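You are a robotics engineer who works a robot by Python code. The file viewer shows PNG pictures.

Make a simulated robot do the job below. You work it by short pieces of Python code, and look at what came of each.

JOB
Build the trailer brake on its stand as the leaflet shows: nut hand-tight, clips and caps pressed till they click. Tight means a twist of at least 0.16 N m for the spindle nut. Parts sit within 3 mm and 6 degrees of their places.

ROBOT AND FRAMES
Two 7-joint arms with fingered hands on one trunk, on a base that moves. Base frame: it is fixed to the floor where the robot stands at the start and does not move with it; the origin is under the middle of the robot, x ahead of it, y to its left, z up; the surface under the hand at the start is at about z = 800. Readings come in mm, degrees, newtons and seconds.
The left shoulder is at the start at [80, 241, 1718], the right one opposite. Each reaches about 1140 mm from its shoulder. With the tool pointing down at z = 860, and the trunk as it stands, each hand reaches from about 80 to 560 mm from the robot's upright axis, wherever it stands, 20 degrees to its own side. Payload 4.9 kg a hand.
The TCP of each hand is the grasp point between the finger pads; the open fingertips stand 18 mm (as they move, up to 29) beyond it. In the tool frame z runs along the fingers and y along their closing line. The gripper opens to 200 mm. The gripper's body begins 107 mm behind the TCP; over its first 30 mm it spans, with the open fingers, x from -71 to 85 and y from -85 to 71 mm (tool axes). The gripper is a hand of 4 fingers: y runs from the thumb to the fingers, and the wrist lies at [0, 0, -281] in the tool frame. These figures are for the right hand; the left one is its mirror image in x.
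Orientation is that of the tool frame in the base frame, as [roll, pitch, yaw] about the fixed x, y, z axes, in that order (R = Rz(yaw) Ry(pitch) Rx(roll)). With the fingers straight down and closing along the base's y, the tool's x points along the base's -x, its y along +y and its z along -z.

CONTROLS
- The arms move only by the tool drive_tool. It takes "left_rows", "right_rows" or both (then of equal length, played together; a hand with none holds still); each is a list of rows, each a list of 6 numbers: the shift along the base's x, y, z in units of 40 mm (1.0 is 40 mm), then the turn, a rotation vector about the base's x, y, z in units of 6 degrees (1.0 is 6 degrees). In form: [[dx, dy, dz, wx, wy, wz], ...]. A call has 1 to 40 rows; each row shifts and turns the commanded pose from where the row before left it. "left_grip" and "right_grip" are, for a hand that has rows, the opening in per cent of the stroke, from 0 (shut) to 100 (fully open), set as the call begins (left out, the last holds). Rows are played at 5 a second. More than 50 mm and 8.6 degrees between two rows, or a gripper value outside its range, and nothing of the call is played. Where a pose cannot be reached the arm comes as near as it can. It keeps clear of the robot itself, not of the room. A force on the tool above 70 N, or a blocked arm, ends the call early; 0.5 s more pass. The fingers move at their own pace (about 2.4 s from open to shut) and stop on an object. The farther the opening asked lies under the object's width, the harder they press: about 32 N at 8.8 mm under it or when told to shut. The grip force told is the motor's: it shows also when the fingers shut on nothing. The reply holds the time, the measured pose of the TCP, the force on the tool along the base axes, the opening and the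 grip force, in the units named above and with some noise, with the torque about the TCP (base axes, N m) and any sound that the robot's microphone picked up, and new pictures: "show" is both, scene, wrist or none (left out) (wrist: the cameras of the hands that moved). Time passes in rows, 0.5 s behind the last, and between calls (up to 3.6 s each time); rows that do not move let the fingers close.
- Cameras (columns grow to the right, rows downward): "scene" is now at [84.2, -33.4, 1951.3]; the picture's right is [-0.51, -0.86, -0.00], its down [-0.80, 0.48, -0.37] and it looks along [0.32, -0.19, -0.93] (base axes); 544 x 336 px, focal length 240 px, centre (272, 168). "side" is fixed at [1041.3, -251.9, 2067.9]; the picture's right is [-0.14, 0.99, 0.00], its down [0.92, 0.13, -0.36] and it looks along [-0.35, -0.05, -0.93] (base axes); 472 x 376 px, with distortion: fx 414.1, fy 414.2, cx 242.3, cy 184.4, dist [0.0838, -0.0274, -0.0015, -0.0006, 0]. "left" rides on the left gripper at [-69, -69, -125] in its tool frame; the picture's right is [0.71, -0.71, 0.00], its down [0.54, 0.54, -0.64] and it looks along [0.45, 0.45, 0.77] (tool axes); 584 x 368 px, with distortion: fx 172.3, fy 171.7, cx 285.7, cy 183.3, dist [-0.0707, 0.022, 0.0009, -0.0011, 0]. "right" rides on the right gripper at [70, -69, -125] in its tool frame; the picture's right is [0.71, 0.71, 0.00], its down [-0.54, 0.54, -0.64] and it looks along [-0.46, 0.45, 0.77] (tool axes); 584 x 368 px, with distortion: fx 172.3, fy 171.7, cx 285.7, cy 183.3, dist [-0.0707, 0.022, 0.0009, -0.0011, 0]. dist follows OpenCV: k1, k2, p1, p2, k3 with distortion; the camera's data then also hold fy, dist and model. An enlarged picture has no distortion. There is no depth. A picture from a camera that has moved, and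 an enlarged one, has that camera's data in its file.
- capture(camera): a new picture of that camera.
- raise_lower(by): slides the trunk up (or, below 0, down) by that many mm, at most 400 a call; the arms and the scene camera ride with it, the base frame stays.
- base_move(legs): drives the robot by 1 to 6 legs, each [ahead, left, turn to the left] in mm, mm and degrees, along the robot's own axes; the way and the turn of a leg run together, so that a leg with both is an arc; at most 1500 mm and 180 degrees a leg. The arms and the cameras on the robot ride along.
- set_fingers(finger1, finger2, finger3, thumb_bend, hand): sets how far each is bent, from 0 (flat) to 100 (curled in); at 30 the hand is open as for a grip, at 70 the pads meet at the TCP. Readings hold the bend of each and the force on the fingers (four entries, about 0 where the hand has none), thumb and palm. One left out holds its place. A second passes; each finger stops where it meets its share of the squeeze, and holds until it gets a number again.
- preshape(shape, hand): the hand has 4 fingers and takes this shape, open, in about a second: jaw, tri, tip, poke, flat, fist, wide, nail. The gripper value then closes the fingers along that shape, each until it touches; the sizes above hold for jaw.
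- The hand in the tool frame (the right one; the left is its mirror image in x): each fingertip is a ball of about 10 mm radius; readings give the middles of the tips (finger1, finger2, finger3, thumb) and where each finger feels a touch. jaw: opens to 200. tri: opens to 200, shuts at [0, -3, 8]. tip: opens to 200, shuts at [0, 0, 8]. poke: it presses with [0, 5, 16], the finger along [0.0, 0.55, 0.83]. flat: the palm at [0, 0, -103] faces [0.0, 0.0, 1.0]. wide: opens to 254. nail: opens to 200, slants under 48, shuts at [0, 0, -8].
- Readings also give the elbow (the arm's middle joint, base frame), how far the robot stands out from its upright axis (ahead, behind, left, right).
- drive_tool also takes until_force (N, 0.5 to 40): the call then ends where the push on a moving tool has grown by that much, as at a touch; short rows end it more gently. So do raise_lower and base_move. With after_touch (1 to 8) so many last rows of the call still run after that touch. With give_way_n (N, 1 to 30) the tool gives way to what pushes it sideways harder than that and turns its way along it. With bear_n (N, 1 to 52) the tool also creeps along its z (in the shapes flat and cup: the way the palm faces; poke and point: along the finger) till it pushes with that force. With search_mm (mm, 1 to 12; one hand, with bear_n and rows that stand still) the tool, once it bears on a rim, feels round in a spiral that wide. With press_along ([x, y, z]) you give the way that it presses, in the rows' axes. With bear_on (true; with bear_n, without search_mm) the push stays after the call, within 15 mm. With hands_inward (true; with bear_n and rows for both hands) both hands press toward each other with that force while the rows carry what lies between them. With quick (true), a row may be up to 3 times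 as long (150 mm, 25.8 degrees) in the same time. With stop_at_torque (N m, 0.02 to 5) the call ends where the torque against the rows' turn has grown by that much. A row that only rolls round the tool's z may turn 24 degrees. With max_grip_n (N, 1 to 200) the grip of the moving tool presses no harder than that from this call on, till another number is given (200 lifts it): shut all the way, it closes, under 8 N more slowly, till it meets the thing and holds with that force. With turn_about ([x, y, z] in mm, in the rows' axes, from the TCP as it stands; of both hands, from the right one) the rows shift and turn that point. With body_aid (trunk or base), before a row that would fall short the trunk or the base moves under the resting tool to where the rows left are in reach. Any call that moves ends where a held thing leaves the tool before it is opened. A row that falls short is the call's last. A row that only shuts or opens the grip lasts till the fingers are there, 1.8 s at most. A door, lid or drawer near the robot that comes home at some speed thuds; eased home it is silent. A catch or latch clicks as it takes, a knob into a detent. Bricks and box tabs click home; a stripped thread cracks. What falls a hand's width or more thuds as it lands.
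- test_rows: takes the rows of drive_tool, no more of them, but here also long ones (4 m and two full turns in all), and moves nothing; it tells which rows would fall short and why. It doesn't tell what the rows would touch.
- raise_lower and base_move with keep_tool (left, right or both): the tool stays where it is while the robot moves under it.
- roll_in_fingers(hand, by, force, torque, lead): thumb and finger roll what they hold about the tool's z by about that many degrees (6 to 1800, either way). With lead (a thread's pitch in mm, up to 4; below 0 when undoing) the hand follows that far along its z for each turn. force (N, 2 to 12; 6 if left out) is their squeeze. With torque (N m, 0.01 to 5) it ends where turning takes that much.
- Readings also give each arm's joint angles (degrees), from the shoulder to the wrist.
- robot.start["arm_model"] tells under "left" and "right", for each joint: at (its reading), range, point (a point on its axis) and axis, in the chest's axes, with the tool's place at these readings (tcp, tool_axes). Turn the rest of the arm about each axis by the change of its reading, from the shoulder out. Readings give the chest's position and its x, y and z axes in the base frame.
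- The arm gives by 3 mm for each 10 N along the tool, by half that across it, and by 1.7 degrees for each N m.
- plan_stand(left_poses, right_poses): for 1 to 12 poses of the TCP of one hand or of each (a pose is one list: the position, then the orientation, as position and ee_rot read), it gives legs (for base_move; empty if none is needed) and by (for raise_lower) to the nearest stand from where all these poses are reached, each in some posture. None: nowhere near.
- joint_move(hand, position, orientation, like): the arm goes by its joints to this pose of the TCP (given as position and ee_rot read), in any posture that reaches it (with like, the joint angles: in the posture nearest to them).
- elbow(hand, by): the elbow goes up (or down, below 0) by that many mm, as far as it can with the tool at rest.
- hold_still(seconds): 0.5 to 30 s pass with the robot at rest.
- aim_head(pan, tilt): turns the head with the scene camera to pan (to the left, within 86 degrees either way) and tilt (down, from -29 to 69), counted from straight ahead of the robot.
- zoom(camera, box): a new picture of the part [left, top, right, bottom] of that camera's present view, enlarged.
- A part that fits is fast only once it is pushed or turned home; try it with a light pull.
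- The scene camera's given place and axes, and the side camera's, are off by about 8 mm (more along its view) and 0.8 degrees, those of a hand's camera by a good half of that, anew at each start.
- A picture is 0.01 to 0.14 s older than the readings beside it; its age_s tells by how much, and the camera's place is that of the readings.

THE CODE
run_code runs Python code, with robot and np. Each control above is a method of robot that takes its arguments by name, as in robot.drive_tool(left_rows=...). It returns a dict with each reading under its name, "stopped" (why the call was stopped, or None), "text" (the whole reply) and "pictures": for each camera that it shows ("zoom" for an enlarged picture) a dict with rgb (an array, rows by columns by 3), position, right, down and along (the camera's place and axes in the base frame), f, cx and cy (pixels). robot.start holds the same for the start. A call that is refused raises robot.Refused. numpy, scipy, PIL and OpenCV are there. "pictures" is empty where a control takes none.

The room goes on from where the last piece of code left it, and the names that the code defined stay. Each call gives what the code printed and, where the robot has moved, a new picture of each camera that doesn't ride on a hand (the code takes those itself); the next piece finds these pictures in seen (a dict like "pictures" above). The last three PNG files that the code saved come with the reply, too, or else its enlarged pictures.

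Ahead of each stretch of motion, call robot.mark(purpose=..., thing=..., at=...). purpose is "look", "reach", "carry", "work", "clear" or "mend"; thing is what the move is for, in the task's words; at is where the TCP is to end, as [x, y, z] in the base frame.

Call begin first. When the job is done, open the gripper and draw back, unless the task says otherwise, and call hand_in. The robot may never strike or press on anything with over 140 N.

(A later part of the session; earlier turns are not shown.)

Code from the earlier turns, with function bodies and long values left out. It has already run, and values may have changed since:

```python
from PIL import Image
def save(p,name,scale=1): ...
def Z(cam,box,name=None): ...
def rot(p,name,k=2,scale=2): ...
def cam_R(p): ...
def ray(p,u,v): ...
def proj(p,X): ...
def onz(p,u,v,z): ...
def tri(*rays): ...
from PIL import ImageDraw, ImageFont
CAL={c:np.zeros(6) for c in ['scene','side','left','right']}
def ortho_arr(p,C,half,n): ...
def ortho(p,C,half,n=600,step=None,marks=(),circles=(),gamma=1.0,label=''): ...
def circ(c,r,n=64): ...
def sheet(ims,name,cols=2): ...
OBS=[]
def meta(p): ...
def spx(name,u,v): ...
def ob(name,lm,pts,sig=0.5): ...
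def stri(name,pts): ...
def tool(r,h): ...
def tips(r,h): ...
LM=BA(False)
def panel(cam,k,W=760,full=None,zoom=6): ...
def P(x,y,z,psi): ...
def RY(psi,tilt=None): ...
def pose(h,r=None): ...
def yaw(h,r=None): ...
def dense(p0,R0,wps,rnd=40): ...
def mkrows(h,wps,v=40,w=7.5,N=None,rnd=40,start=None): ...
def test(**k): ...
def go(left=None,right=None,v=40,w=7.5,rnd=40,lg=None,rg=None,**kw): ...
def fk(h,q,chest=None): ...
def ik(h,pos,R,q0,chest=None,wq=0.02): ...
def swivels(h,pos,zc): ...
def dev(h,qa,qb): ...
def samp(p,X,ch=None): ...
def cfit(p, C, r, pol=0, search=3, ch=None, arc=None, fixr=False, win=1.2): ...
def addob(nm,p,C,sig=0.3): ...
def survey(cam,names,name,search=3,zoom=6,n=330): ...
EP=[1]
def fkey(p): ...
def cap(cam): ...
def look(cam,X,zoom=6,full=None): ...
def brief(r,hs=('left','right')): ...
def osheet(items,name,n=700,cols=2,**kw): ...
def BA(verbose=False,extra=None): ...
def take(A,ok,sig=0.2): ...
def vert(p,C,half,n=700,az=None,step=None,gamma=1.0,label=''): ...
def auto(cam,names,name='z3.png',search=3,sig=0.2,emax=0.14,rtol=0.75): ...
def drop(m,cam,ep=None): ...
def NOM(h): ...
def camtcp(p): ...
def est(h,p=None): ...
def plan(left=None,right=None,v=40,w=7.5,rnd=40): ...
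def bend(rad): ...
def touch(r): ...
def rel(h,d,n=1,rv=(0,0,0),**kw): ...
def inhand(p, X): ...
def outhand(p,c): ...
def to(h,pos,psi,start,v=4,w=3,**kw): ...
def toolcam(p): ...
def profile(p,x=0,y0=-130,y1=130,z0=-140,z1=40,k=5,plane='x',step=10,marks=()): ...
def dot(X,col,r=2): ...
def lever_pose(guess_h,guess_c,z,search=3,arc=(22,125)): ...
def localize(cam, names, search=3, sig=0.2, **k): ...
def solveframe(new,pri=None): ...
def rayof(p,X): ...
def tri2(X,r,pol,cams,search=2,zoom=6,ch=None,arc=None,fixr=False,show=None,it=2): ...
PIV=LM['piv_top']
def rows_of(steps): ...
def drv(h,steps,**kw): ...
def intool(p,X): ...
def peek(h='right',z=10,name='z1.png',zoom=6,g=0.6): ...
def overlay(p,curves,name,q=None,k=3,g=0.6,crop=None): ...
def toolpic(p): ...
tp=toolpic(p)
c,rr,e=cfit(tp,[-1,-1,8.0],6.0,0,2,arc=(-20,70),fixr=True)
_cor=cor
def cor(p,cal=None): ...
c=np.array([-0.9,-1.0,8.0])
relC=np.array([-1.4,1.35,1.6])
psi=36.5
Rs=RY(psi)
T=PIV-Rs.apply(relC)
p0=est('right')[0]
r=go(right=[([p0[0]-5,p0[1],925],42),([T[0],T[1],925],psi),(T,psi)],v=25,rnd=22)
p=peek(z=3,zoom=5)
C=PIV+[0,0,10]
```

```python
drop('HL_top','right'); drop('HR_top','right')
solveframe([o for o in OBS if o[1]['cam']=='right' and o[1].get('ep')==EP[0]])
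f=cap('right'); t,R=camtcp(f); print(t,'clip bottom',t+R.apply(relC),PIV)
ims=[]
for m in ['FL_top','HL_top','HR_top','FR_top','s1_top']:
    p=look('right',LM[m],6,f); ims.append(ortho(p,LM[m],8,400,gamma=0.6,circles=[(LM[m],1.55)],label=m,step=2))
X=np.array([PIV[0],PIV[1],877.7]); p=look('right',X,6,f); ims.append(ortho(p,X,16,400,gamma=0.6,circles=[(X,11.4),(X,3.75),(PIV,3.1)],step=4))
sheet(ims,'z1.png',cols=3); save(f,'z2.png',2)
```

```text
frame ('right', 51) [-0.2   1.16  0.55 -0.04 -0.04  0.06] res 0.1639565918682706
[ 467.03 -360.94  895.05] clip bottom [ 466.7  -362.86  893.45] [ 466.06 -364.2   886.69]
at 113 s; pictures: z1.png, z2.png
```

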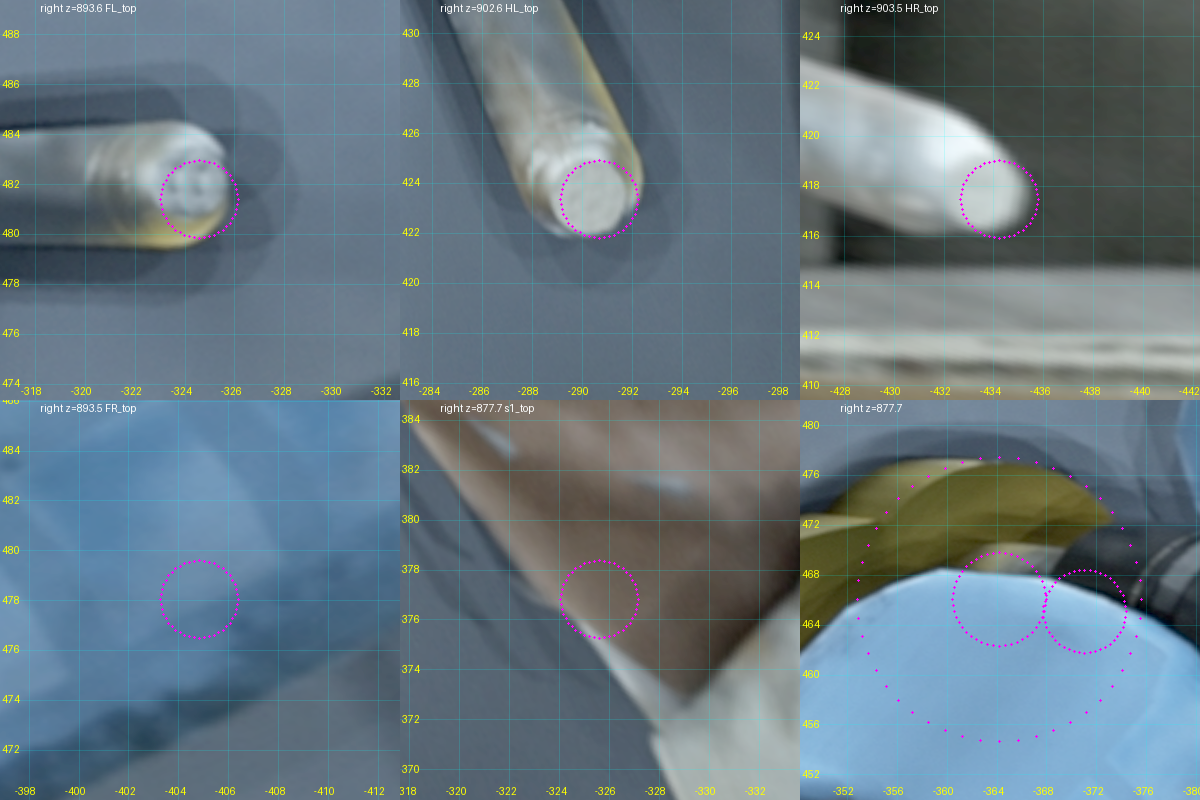

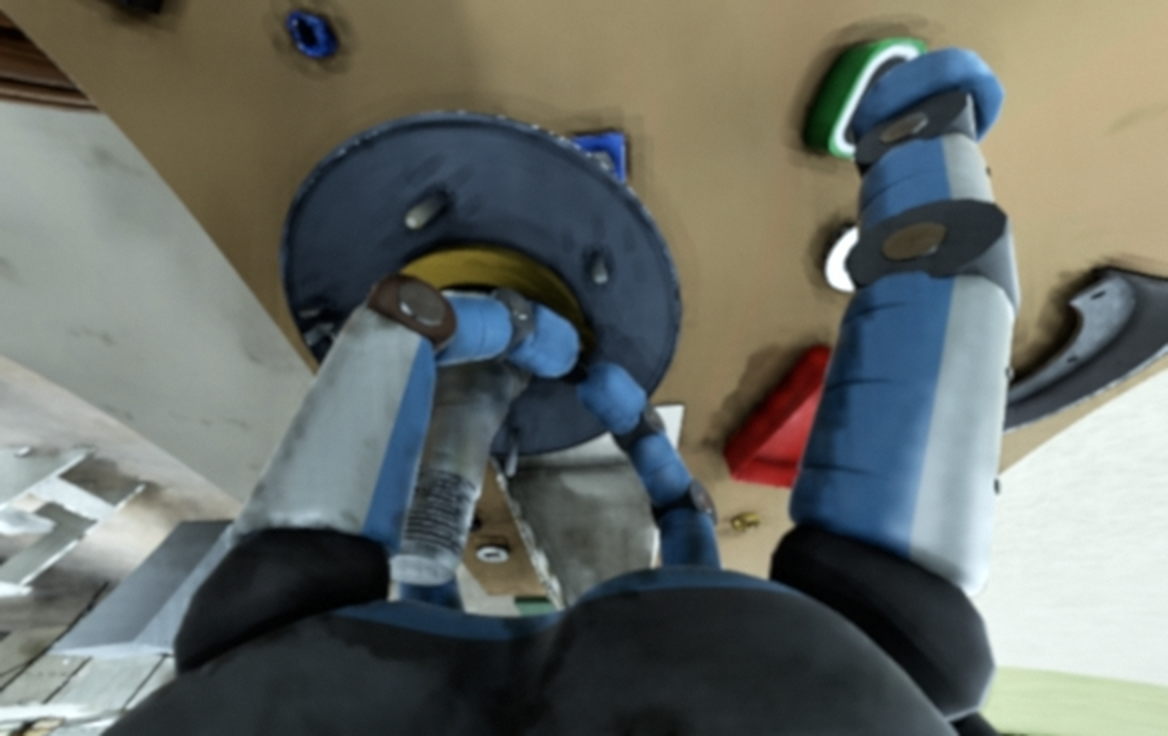

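```python
pr=cap('right')
pz=look('right',np.array([466.3,-363.5,889.0]),zoom=6)
ps=look('side',np.array([466.3,-363.5,889.0]),zoom=6)
save(pr,'a.png',2); save(pz,'b.png'); save(ps,'c.png')
print(camtcp(pr))
```

```text
(array([ 467.03, -360.94,  895.05]), Rotation.from_matrix(array([[ 0.8 ,  0.59,  0.  ],
                            [ 0.59, -0.8 ,  0.  ],
                            [ 0.  ,  0.  , -1.  ]])))
at 113 s; pictures: a.png, b.png, c.png
```

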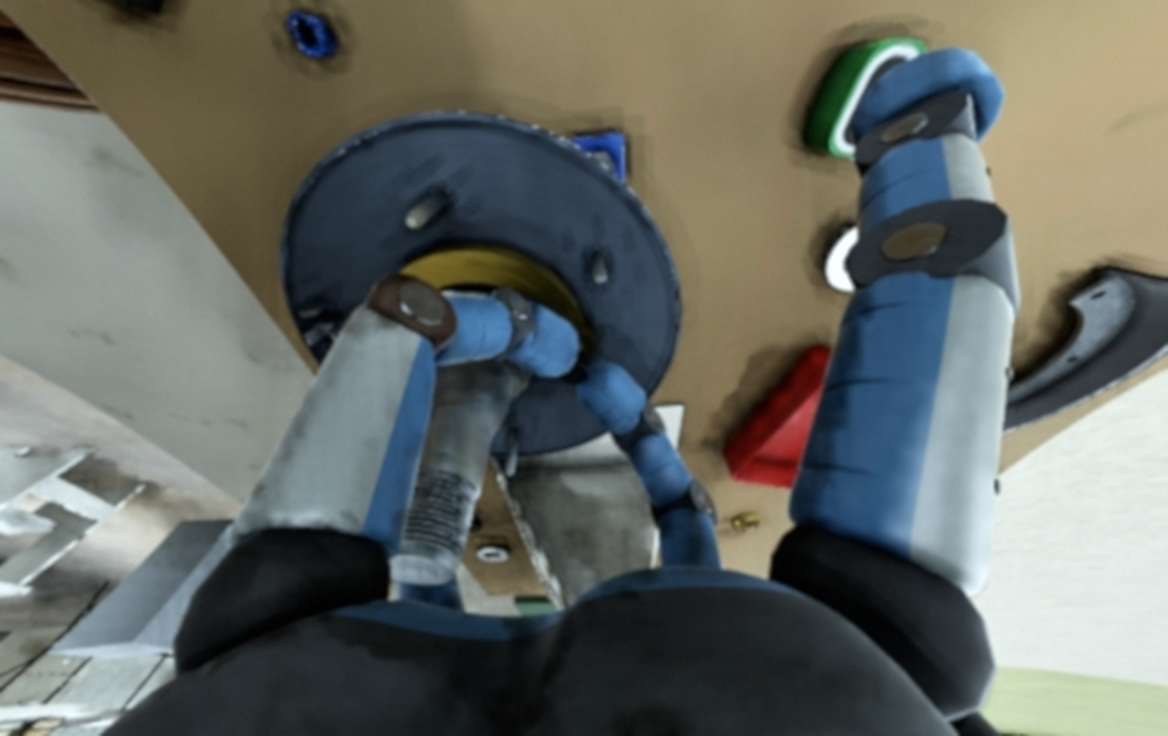

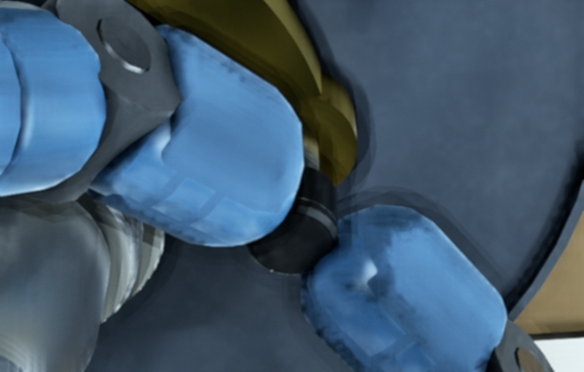

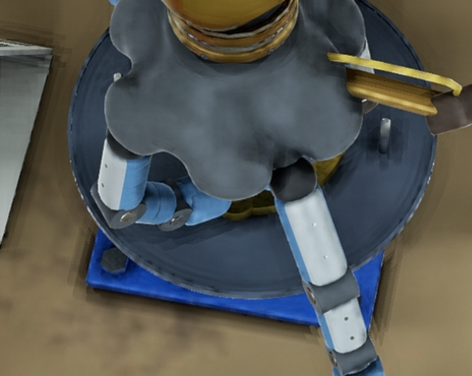

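```python
robot.mark(purpose='carry',thing='black clip onto the pivot pin',at=[466.7,-362.0,880])
r=drv('right',[[-0.35,-1.0,-2.0],[0,0,-2.5],[0,0,-2],[0,0,-1.5],[0,0,-1.5],[0,0,-1.5]],until_force=2.0)
print(r['text'][:600])
pr=cap('right'); print(camtcp(pr)[0])
pz=look('right',np.array([466.3,-363.5,886.0]),zoom=6,full=pr); save(pz,'b.png',2)
```

```text
> right joints allow a turn about the tool's z of: [100.0, -300.0]
t=114.2 right [465.2, -362.8, 885.4] [-180.0, -0.2, 36.6] F [-0.3, 0.6, -0.2] T [-0.01, 0.01, -0.02] w 10.7 g 3.3
    bend [15.0, 73.0, 16.0, 63.0] ff [0.1, 2.8, 0.0, 0.0, 2.8, 0.1] tips [[130.5, 0.4, -2.8], [0.1, 16.3, -7.7], [-130.7, -0.1, -2.0], [-0.3, -13.6, -8.2]] j [84.9, 59.4, -121.1, 114.6, 48.6, -78.7, 96.0] el [151.9, -610.1, 1271.2]
right_touch: [-, [-0.8, 8.5, -7.3], -, [-2.4, -5.5, -8.3]]
time: 114.2
left_position: [393.8, -43.6, 910.3]
left_ee_rot: [179.9, -0.2, 22.2]
left_ft_force: [0.1, 0.1, -0.4]
left_ft_torque: [0.01, -0.04, -0.03]
left_grip_width: 50.0
left_gripper_force: 0.1
left_shape: jaw
left_bend: [60.0, 60.0, 60.0, 60.0]
left_finger forces: [0.0, 0.0, 0.1, 0.1, 0.0, 0.0]
left_fingertips: [[-33.7, -0.3, 8.2], [-0.5, 34.0, 7.7], [35.2, -0.1, 8.2], [-0.1, -35.1, 8.7]]
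left_joint angles: [-30.0, -2.2, -11.9, 114.8, -0.6, -112.4, -26.1]
left_elbow: [93.2, 220.7, 1070.4]
right_position: [465.2, -362.8, 885.4]
right_ee_rot: [-180.0, -0.2, 36.6]
right_ft_force: [-0.3, 0.6, 
[ 466.53 -361.76  886.5 ]
at 114 s; pictures: scene, side, b.png
```

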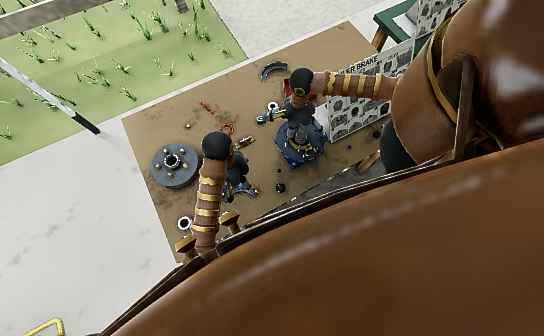

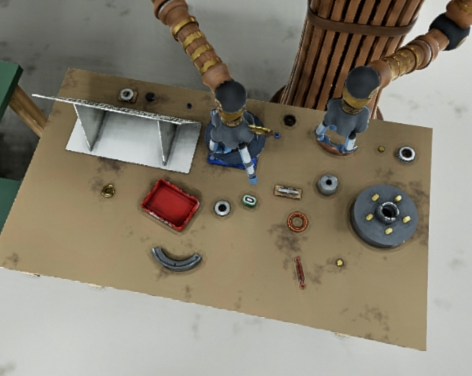

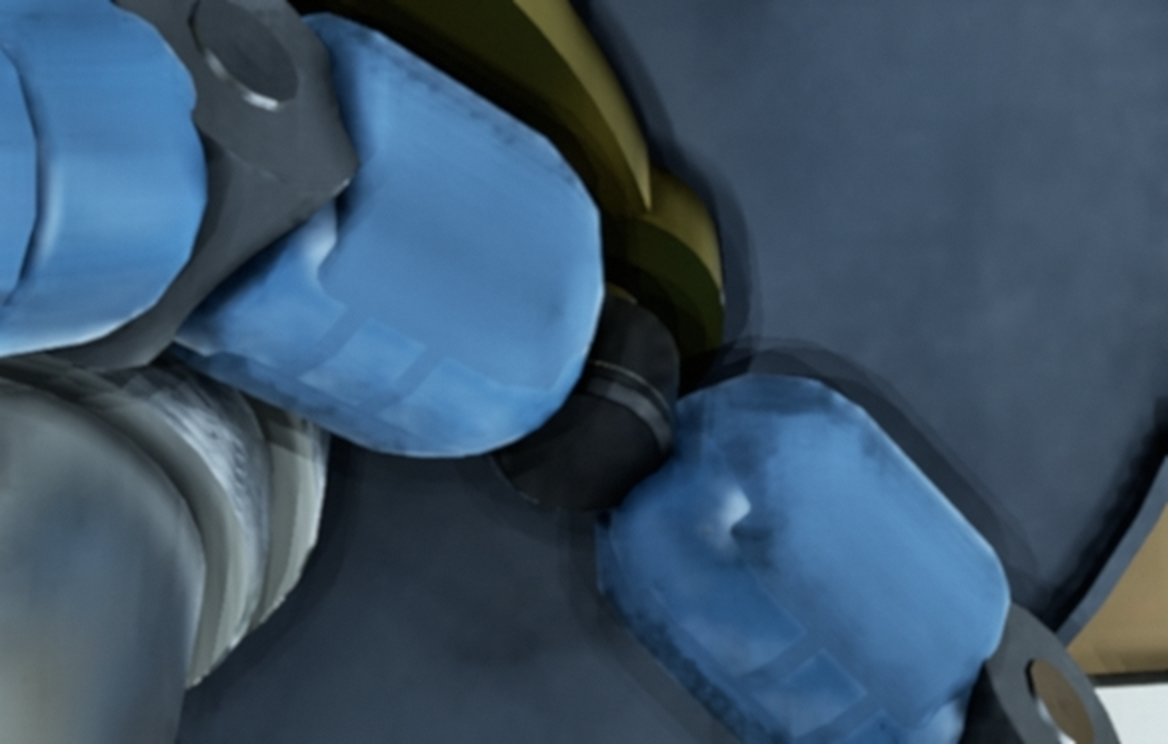

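```python
print(r['stopped']); print(r['text'][-900:]); print([k for k in r.keys()])
ff=cap('right')
ims=[]
for n in ['FL_top','HL_top']:
    print(n,LM[n] if n in LM else None)
```

```text
None
4]
right_position: [465.2, -362.8, 885.4]
right_ee_rot: [-180.0, -0.2, 36.6]
right_ft_force: [-0.3, 0.6, -0.2]
right_ft_torque: [-0.01, 0.01, -0.02]
right_grip_width: 10.7
right_gripper_force: 3.3
right_shape: nail
right_bend: [15.0, 73.0, 16.0, 63.0]
right_finger forces: [0.1, 2.8, 0.0, 0.0, 2.8, 0.1]
right_fingertips: [[130.5, 0.4, -2.8], [0.1, 16.3, -7.7], [-130.7, -0.1, -2.0], [-0.3, -13.6, -8.2]]
right_touch: [-, [-0.8, 8.5, -7.3], -, [-2.4, -5.5, -8.3]]
right_joint angles: [84.9, 59.4, -121.1, 114.6, 48.6, -78.7, 96.0]
right_elbow: [151.9, -610.1, 1271.2]
right joints allow a turn about the tool's z of: [100.0, -300.0]
trunk travel left (down, up): [-536.0, 304.0]
robot x, y, heading: [-6.7, -1.0, 0.3]
stands out: [588.0, 300.0, 346.0, 704.0]
chest position: [1.7, -2.5, 1518.6]
chest axes: [[1.0, 0.0, -0.0011], [0.0, 1.0, 0.001], [0.0011, -0.001, 1.0]]
head pan, tilt: [-30.8, 68.3]
['stopped', 'text', 'time', 'left_position', 'left_ee_rot', 'left_ft_force', 'left_ft_torque', 'left_grip_width', 'left_gripper_force', 'left_shape', 'left_bend', 'left_finger forces', 'left_fingertips', 'left_joint angles', 'left_elbow', 'right_position', 'right_ee_rot', 'right_ft_force', 'right_ft_torque', 'right_grip_width', 'right_gripper_force', 'right_shape', 'right_bend', 'right_finger forces', 'right_fingertips', 'right_touch', 'right_joint angles', 'right_elbow', "right joints allow a turn about the tool's z of", 'trunk travel left (down, up)', 'robot x, y, heading', 'stands out', 'chest position', 'chest axes', 'head pan, tilt', 'pictures']
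FL_top [ 481.4  -324.58  893.61]
HL_top [ 423.36 -290.69  902.62]
at 114 s; pictures: none, as the robot has not moved
```

```python
robot.mark(purpose='work',thing='black clip: press onto the pivot pin',at=[466.5,-361.8,879.5])
p_before=cap('right')
r=drv('right',[[0,0,-1.0]]*7,until_force=3.0)
print(r['stopped']); print([l for l in r['text'].split('\n') if 'sound' in l.lower() or 'click' in l.lower() or 'hear' in l.lower()])
pr=cap('right'); print(camtcp(pr)[0])
pz=peek('right',z=0,name='b.png')
```

```text
STOPPED: stopped in row 7 (right hand): the force on the tool changed by as much as was asked; the commanded pose now lies on the row's line, as far along as the tool got
  > right joints allow a turn about the tool's z of: [100.0, -300.0]
  > heard: snap
  > stopped in row 7 (right hand): the force on the tool changed by as much as was asked; the commanded pose now lies on the row's line, as far along as the tool got
t=116.2 right [468.0, -362.5, 879.9] [-180.0, -0.2, 36.6] F [1.8, -1.2, -0.1] T [-0.01, 0.01, 0.04] w 10.8 g 3.0
    bend [15.0, 73.0, 16.0, 63.0] ff [0.1, 4.2, 0.1, 0.0, 2.0, 0.1] tips [[130.5, 0.4, -2.8], [0.1, 16.3, -7.7], [-130.7, -0.1, -2.0], [-0.8, -13.0, -7.8]] j [84.9, 59.1, -121.3, 114.1, 48.2, -78.4, 95.8] el [150.7, -608.8, 1268.0]
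right_touch: [-, [-0.8, 8.9, -8.9], -, [-1.1, -5.1, -8.3]]
stopped in row 7 (right hand): the force on the tool changed by as much as was asked; the commanded pose now lies on the row's line, as far along as the tool got
['heard: snap']
[ 466.67 -360.93  880.69]
at 116 s; pictures: scene, side, b.png
```

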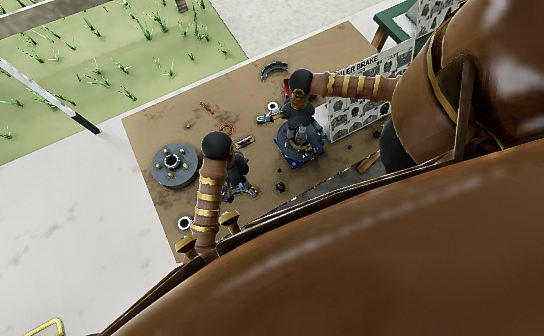

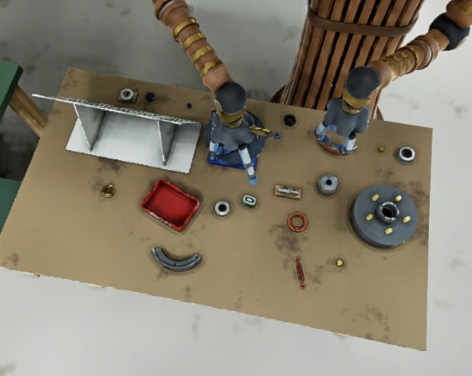

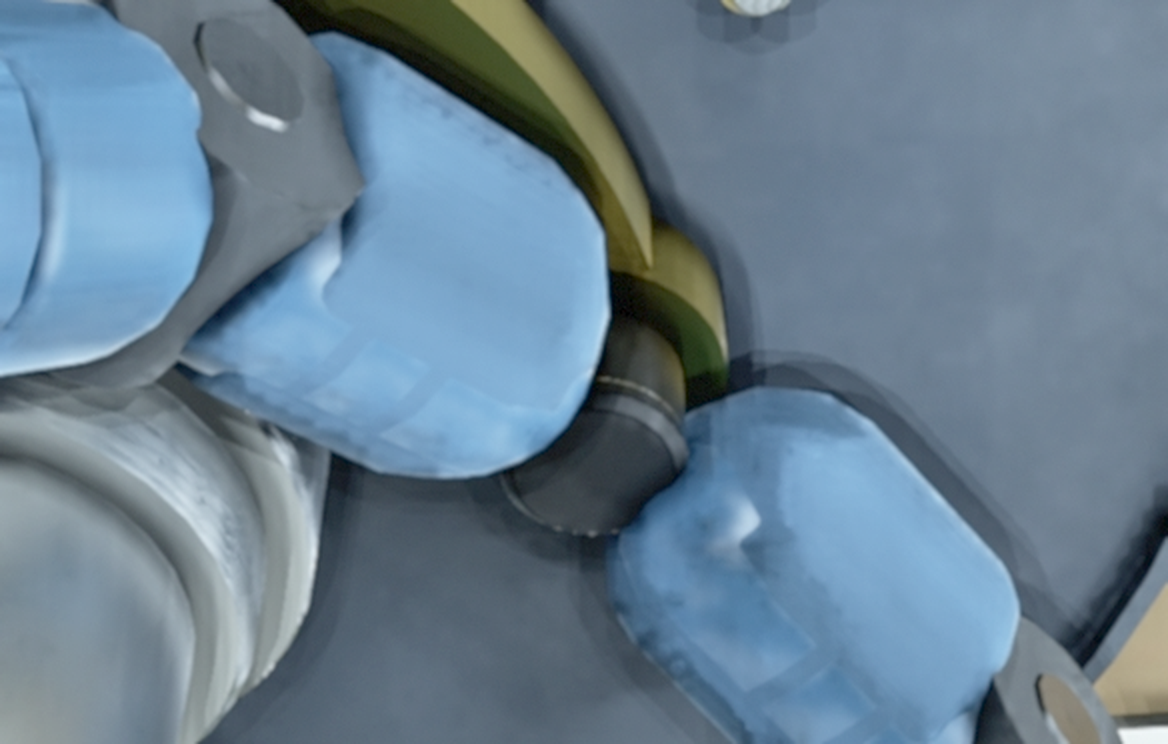

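```python
robot.mark(purpose='work',thing='black clip: light pull to check',at=[466.5,-361.8,882])
r=drv('right',[[0,0,0.8]]*3+[[0,0,0]]*2,until_force=2.0)
print(r['stopped'])
pr=cap('right'); print(camtcp(pr)[0])
pz=peek('right',z=0,name='b.png')
```

```text
STOPPED: stopped in row 4 (right hand): the force on the tool changed by as much as was asked; the commanded pose now lies on the row's line, as far along as the tool got
  > right joints allow a turn about the tool's z of: [100.0, -300.0]
  > stopped in row 4 (right hand): the force on the tool changed by as much as was asked; the commanded pose now lies on the row's line, as far along as the tool got
t=117.5 right [466.5, -362.9, 881.6] [-180.0, -0.1, 36.6] F [1.8, -0.3, 0.6] T [-0.05, 0.1, -0.02] w 10.4 g 5.1
    bend [22.0, 73.0, 21.0, 63.0] ff [0.0, 4.0, 1.0, 0.1, 2.8, 0.0] tips [[120.6, -0.1, 3.5], [0.1, 16.3, -7.7], [-123.8, -0.1, 3.2], [-0.8, -13.0, -7.8]] j [84.8, 59.1, -121.2, 114.1, 48.4, -78.6, 95.8] el [150.7, -608.8, 1268.0]
right_touch: [-, [-0.8, 9.4, -6.9], [-123.2, -0.1, 10.6], [-1.0, -5.1, -6.9]]
stopped in row 4 (right hand): the force on the tool changed by as much as was asked; the commanded pose now lies on the row's line, as far along as the tool got
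[ 465.57 -361.95  880.97]
at 118 s; pictures: scene, side, b.png
```

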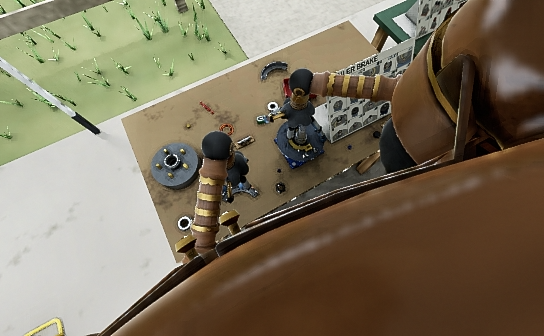

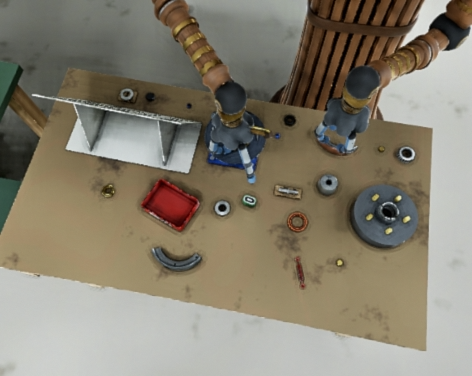

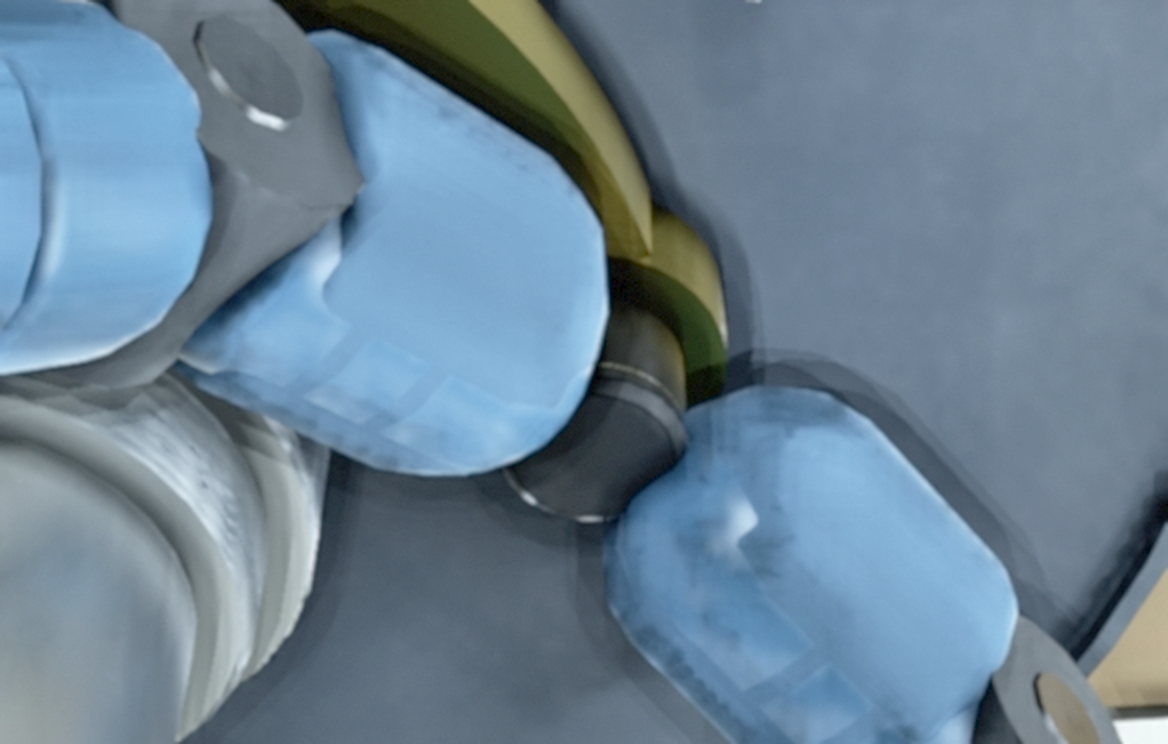

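```python
poses=[('left','shoeA',(385,-38,824)),('left','shoeA pl',(423,-283,894)),('left','shoeA hi',(423,-283,945)),('right','shoeB',(853,-485,824)),('right','shoeB hi',(853,-485,900)),('right','shoeB pl',(417,-442,894)),('right','shoeB plhi',(417,-442,945)),
('left','adj',(563,-169,824)),('left','adj pl',(340,-359,890)),('right','adj pl',(340,-359,890)),('right','adj',(563,-169,824)),('left','spr',(814,-107,802)),('left','spr pl',(480,-365,900)),('left','blue1',(366,-227,820)),('right','blue2',(296,-546,820)),('left','gold1',(766,10,802)),('left','gold2',(365,121,802)),('left','ibear',(378,195,820)),('left','drum',(605,128,880)),('left','drum hi',(420,-362,1090)),('right','washer',(289,-766,820)),('right','ret',(650,-780,820)),('right','plug',(282,-687,802)),('right','top',(420,-362,1030))]
for h,n,p in poses:
    print(h,n,p,[ (zc,swivels(h,np.array(p,float),zc)) for zc in (1519,1440,1370,1320)])
```

```text
left shoeA (385, -38, 824) [(1519, 'D584 -90..-75,0..180'), (1440, 'D531 -90..-75,-5..180'), (1370, 'D490 -90..-75,25..180'), (1320, 'D465 -90..-70,40..180')]
left shoeA pl (423, -283, 894) [(1519, 'D714 -90..180'), (1440, 'D680 -90..180'), (1370, 'D656 -90..-20,20..180'), (1320, 'D643 -90..-40,40..180')]
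left shoeA hi (423, -283, 945) [(1519, 'D691 -90..180'), (1440, 'D662 -90..-5,5..180'), (1370, 'D642 -90..-40,40..180'), (1320, 'D633 -90..-45,45..180')]
right shoeB (853, -485, 824) [(1519, 'far 910'), (1440, 'far 877'), (1370, 'D853 -90..180'), (1320, 'D838 -90..180')]
right shoeB hi (853, -485, 900) [(1519, 'far 878'), (1440, 'D851 -90..180'), (1370, 'D832 -90..180'), (1320, 'D822 -90..180')]
right shoeB pl (417, -442, 894) [(1519, 'D521 -90..-5,50..180'), (1440, 'D473 -90..-25,35..180'), (1370, 'D438 -90..-45,45..180'), (1320, 'D418 -90..-55,55..155')]
right shoeB plhi (417, -442, 945) [(1519, 'D489 -90..5,45..180'), (1440, 'D446 -90..-40,40..180'), (1370, 'D418 -90..-55,55..155'), (1320, 'D403 -90..-60,60..140')]
left adj (563, -169, 824) [(1519, 'D756 -90..180'), (1440, 'D716 -90..180'), (1370, 'D686 -90..180'), (1320, 'D669 -90..180')]
left adj pl (340, -359, 890) [(1519, 'D740 -90..180'), (1440, 'D707 -90..180'), (1370, 'D683 -90..180'), (1320, 'D670 -90..-30,30..180')]
right adj pl (340, -359, 890) [(1519, 'D449 -90..-20,70..180'), (1440, 'D392 -90..-20,65..180'), (1370, 'D347 -90..-45,60..180'), (1320, 'D322 -90..-55,55..160')]
right adj (563, -169, 824) [(1519, 'D640 -90..180'), (1440, 'D592 -90..180'), (1370, 'D555 -90..-15,15..180'), (1320, 'D533 -90..-35,35..180')]
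left spr (814, -107, 802) [(1519, 'far 921'), (1440, 'far 887'), (1370, 'far 861'), (1320, 'D846 -90..180')]
left spr pl (480, -365, 900) [(1519, 'D801 -90..180'), (1440, 'D771 -90..180'), (1370, 'D750 -90..180'), (1320, 'D739 -90..180')]
left blue1 (366, -227, 820) [(1519, 'D689 -90..180'), (1440, 'D644 -90..-80,-40..180'), (1370, 'D610 -90..-90,-40..180'), (1320, 'D590 -90..-90,-45..-30,30..180')]
right blue2 (296, -546, 820) [(1519, 'D560 -90..-5,105..180'), (1440, 'D504 -90..-5,110..180'), (1370, 'D460 -90..-25,110..180'), (1320, 'D433 -90..-40,115..180')]
left gold1 (766, 10, 802) [(1519, 'D845 -90..180'), (1440, 'D807 -90..180'), (1370, 'D778 -90..180'), (1320, 'D761 -90..180')]
left gold2 (365, 121, 802) [(1519, 'D534 -90..-65,20..180'), (1440, 'D472 -90..-65,20..180'), (1370, 'D421 -90..-60,15..180'), (1320, 'D389 -90..-55,35..180')]
left ibear (378, 195, 820) [(1519, 'D515 -90..-50,30..180'), (1440, 'D453 -90..-45,30..180'), (1370, 'D403 -90..-40,20..180'), (1320, 'D372 -90..-40,40..180')]
left drum (605, 128, 880) [(1519, 'D645 -90..180'), (1440, 'D605 -90..180'), (1370, 'D576 -90..-35,35..180'), (1320, 'D560 -90..-45,45..180')]
left drum hi (420, -362, 1090) [(1519, 'D708 -90..-20,20..180'), (1440, 'D696 -90..-45,45..180'), (1370, 'D692 -90..-55,55..155'), (1320, 'D694 -90..-60,60..145')]
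right washer (289, -766, 820) [(1519, 'D702 -90..30,105..180'), (1440, 'D658 -90..25,110..180'), (1370, 'D625 -90..25,120..180'), (1320, 'D606 -90..-25,25..30,120..180')]
right ret (650, -780, 820) [(1519, 'far 888'), (1440, 'D854 -90..180'), (1370, 'D829 -90..180'), (1320, 'D814 -90..180')]
right plug (282, -687, 802) [(1519, 'D655 -90..10,110..180'), (1440, 'D605 -90..10,115..180'), (1370, 'D567 -90..15,120..180'), (1320, 'D544 -90..-30,125..180')]
right top (420, -362, 1030) [(1519, 'D416 -90..-45,45..180'), (1440, 'D383 -90..-55,55..150'), (1370, 'D366 -90..-65,65..135'), (1320, 'D361 -90..-70,70..125')]
at 118 s; pictures: none, as the robot has not moved
```

```python
A=np.array([372,-55,812.5]); B=np.array([835,-475,812.5])
pl=look('left',A,zoom=2); psA=look('side',A,6); psB=look('side',B,6); pcB=look('scene',B,6); prB=look('right',B,5)
osheet([(pl,A,90),(psA,A,90),(psB,B,90),(pcB,B,90)],'a.png',n=600)
save(psB,'b.png',2); save(prB,'c.png',2)
```

```text
at 118 s; pictures: a.png, b.png, c.png
```

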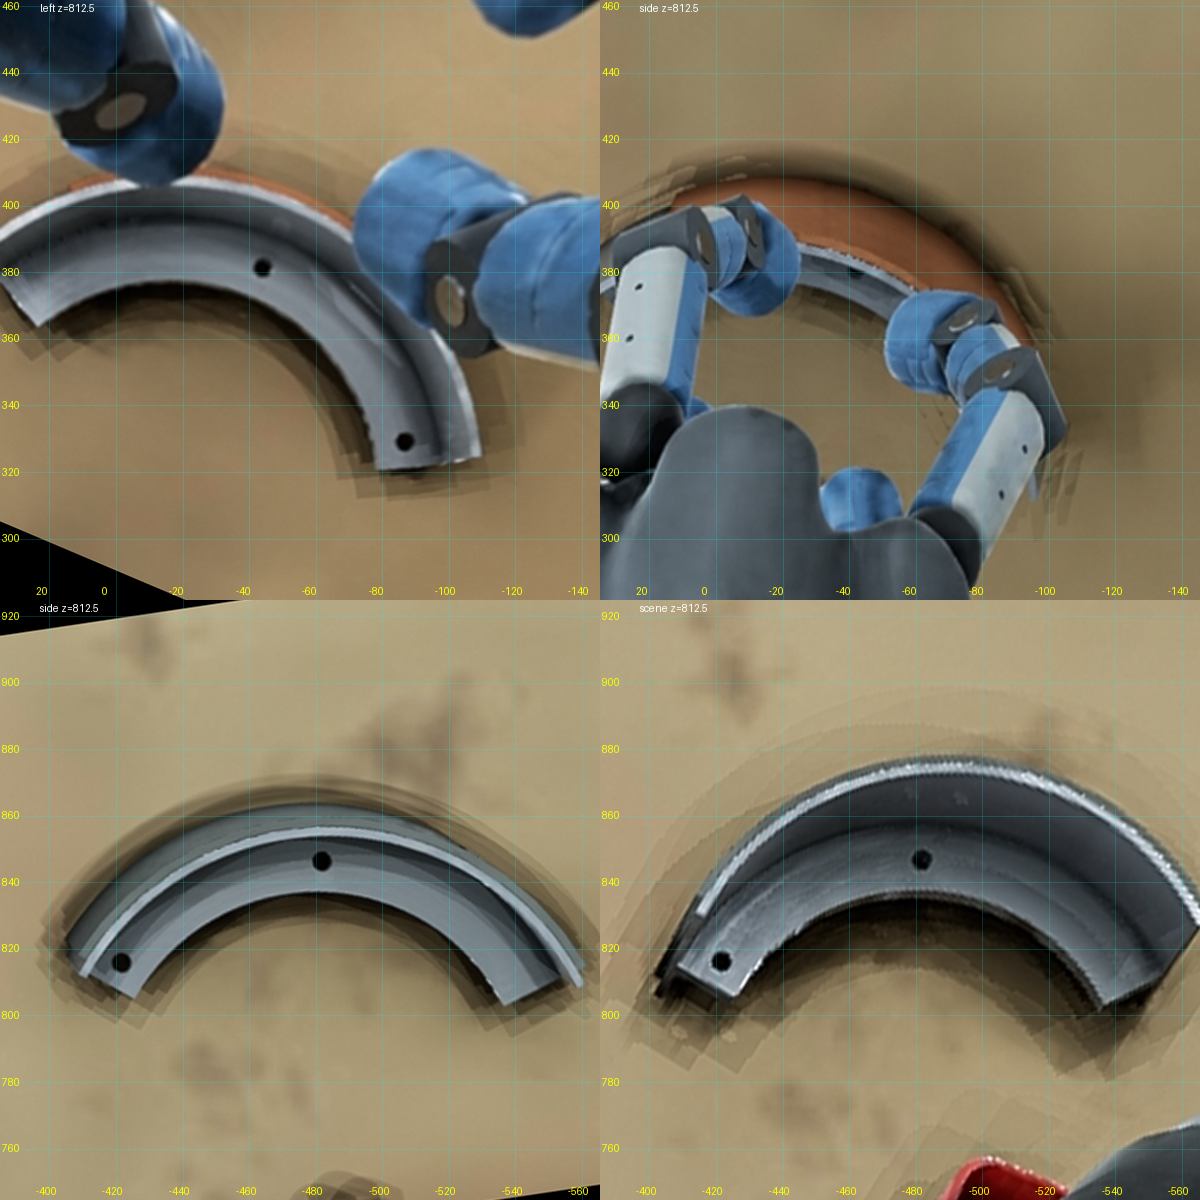

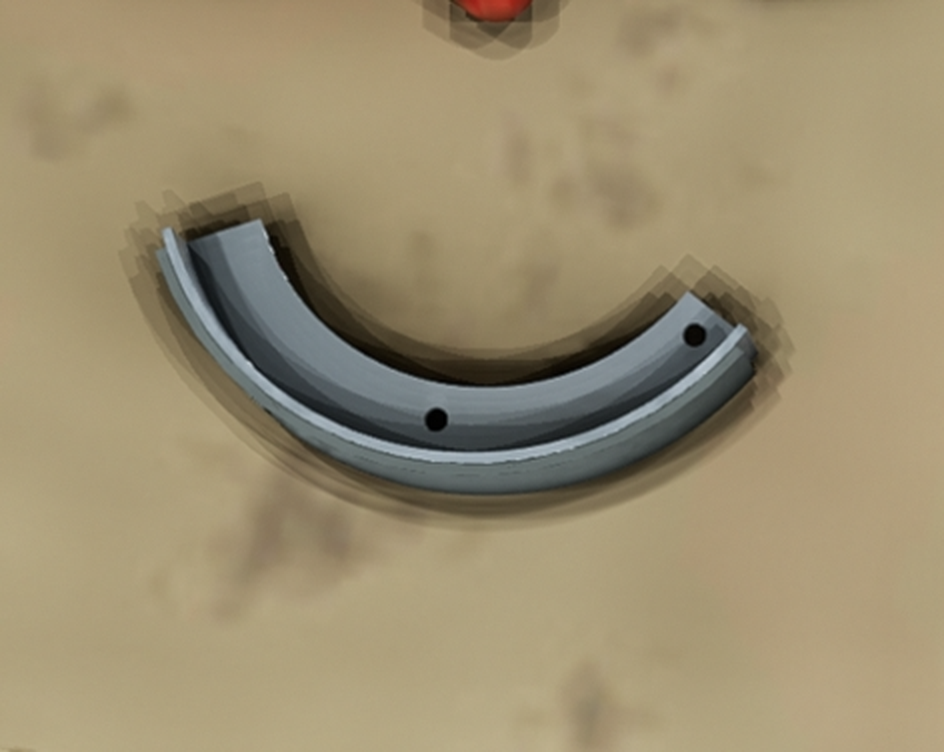

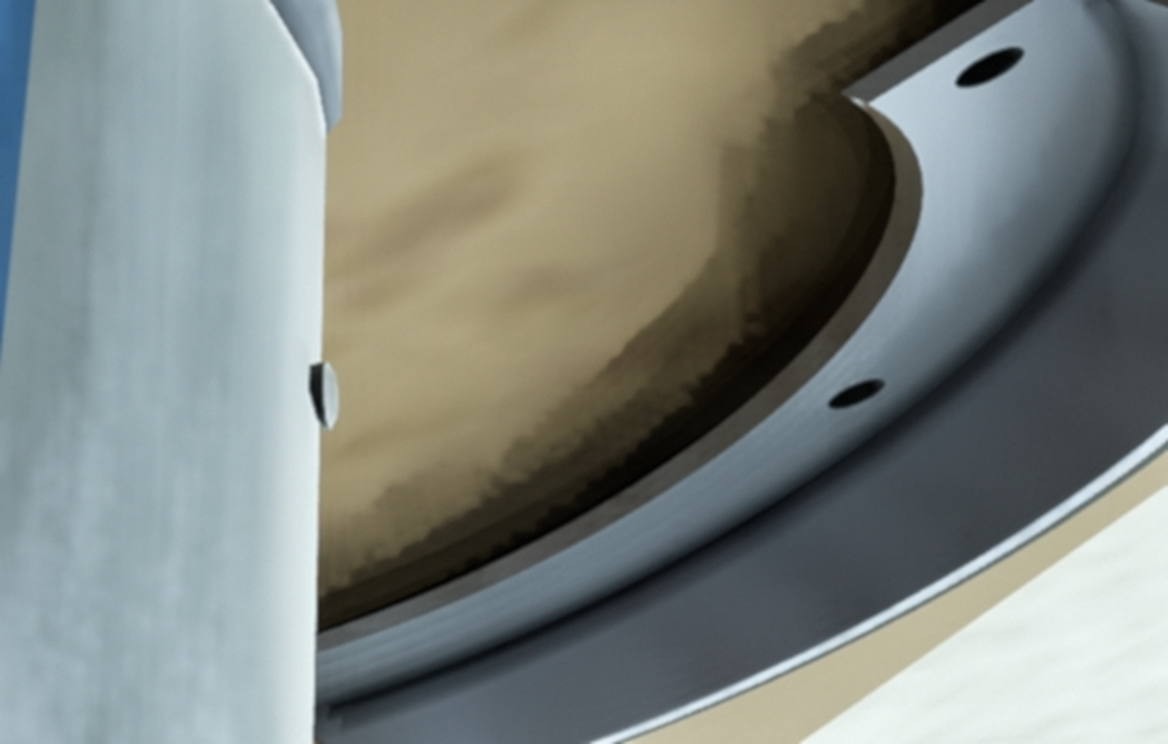

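```python
def shoe_frame(m,e,sgn):
    m=np.array(m[:2]);e=np.array(e[:2]); mid=(m+e)/2; d=(e-m)/np.linalg.norm(e-m); n=sgn*np.array([d[1],-d[0]]); h=np.sqrt(71.8**2-(np.linalg.norm(e-m)/2)**2)
    return mid-h*n,n
cA,nA=shoe_frame(LM['shoeA_mid'],LM['shoeA_end'],-1); cB,nB=shoe_frame(LM['shoeB_mid'],LM['shoeB_end'],1)
print(cA,nA,np.degrees(np.arctan2(nA[1],nA[0])),cB,nB,np.degrees(np.arctan2(nB[1],nB[0])))
pcA=look('scene',A,6)
z=833
ims=[]
for p,c,n in ((pl,cA,nA),(psA,cA,nA),(psB,cB,nB),(pcB,cB,nB)):
    G=np.r_[c+83.5*n,z]
    ims.append(ortho(p,G,50,600,circles=[(np.r_[c,z],80),(np.r_[c,z],87)],marks=[G]))
sheet(ims,'a.png',2); save(psA,'b.png',2); save(pcA,'c.png',2)
```

```text
[315.5  -14.66] [ 0.63 -0.77] -50.71957942905528 [ 774.95 -480.01] [0.89 0.45] 26.880447953166914
at 118 s; pictures: a.png, b.png, c.png
```

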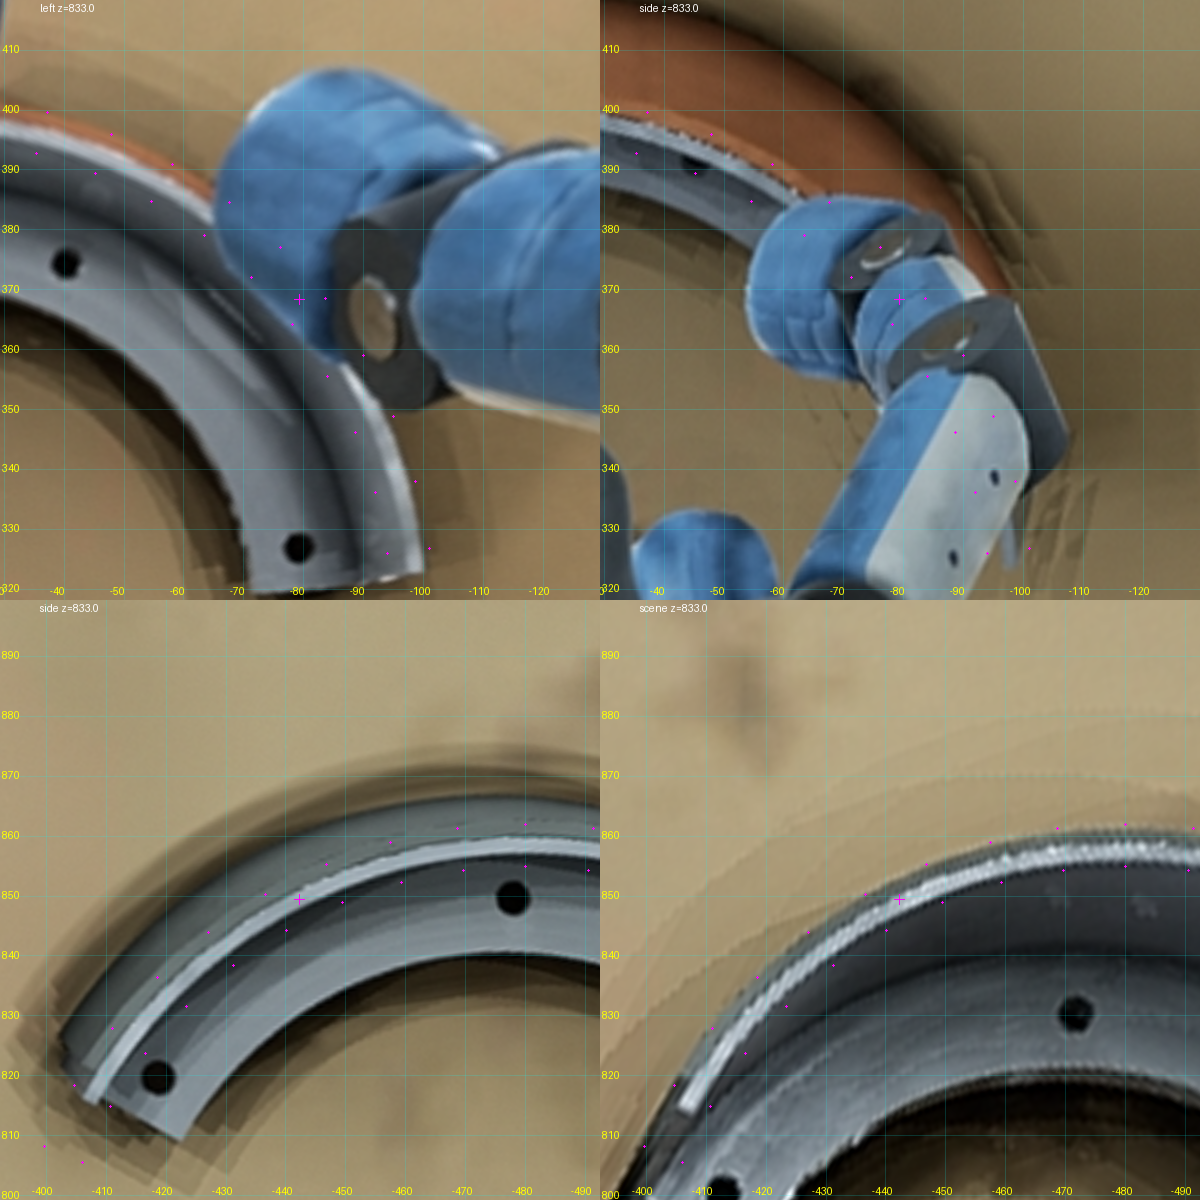

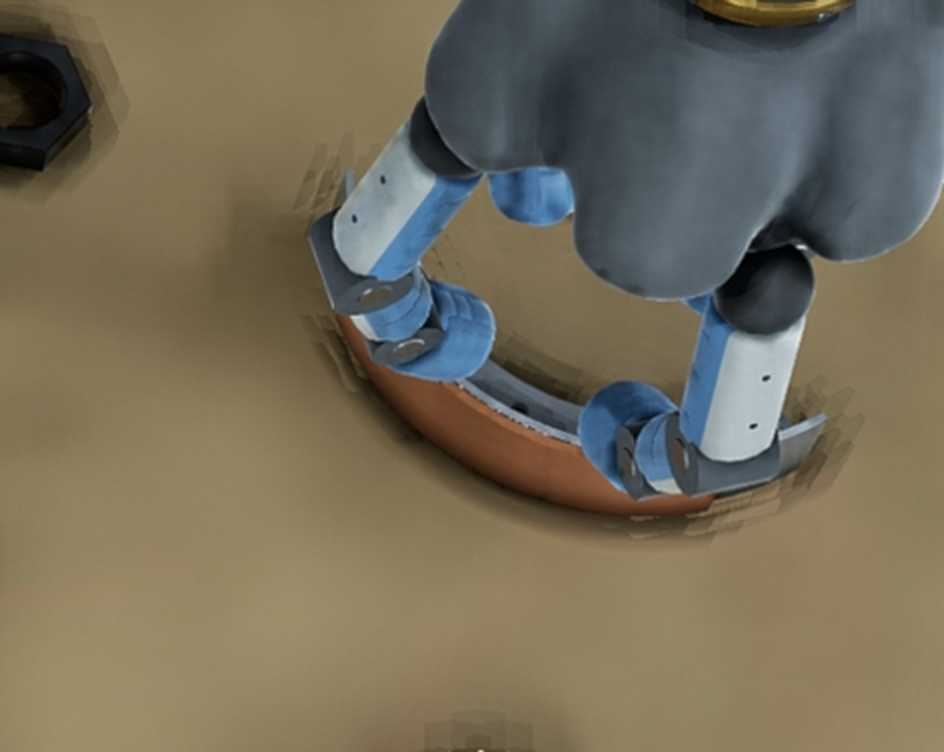

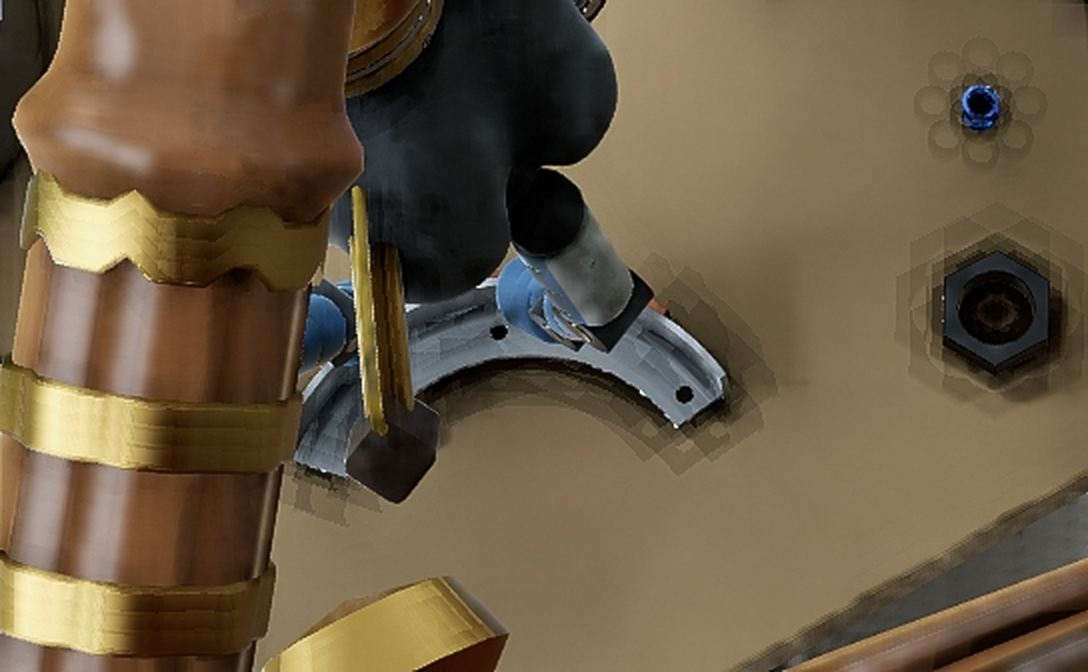

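```python
robot.mark(purpose='clear',thing='black clip',at=[466.5,-362,945])
r=drv('right',[[0,0,0],[0,0,0],[0,0,3],[0,0,8],[0,0,14],[0,0,18],[0,0,14],[0,0,7]],right_grip=9,max_grip_n=200)
r=brief(robot.preshape(shape='jaw',hand='right'),['right'])
GA=np.r_[cA+85.3*nA,833.5]; GB=np.r_[cB+85.3*nB,833.5]
psiA=np.degrees(np.arctan2(nA[1],nA[0]))+180-135; psiB=np.degrees(np.arctan2(nB[1],nB[0]))+180-45
print(GA,psiA,GB,psiB)
pz=look('right',np.array([466.1,-364.2,884.0]),zoom=6); save(pz,'b.png',2)
test(left=[(GA+[0,0,32],psiA)],right=[([560,-355,1010],45),([GB[0],GB[1],1065],psiB)])
```

```text
> right joints allow a turn about the tool's z of: [110.0, -300.0]
t=120.1 right [464.4, -363.1, 947.1] [179.9, -0.3, 36.6] F [0.4, 0.6, 0.0] T [-0.01, -0.02, -0.03] w 18.5 g 0.0
    bend [0.0, 72.0, 0.0, 61.0] ff [0.1, 0.0, 0.0, 0.1, 0.0, 0.1] tips [[146.0, -0.2, -13.1], [-0.1, 18.4, -8.6], [-143.7, -0.6, -9.8], [-0.3, -19.0, -8.6]] j [85.4, 62.5, -116.8, 121.1, 52.6, -83.7, 97.8] el [147.2, -625.7, 1292.2]
t=121.0 right [464.4, -363.1, 946.8] [-180.0, -0.2, 36.6] F [0.3, 0.3, -0.2] T [0.04, -0.01, 0.0] w 194.6 g 0.0
    bend [29.0, 31.0, 29.0, 31.0] ff [0.0, 0.0, 0.0, 0.1, 0.0, 0.1] tips [[110.5, -0.3, 8.6], [0.3, 109.1, 9.0], [-110.5, 0.5, 8.4], [0.4, -106.8, 8.6]] j [85.3, 62.5, -116.8, 121.0, 52.7, -83.8, 97.8] el [149.2, -625.1, 1294.0]
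[369.51 -80.69 833.5 ] -5.719579429055273 [ 851.03 -441.45  833.5 ] 161.8804479531669
21 rows: every row is in reach
left fingertips at the last pose, as now bent (base frame): [[335.0, -78.0, 857.0], [366.0, -115.0, 858.0], [404.0, -84.0, 857.0], [373.0, -46.0, 857.0]]
right fingertips at the last pose, as now bent (base frame): [[746.0, -407.0, 1057.0], [885.0, -339.0, 1056.0], [957.0, -476.0, 1057.0], [818.0, -544.0, 1056.0]]
at 121 s; pictures: scene, side, b.png
```

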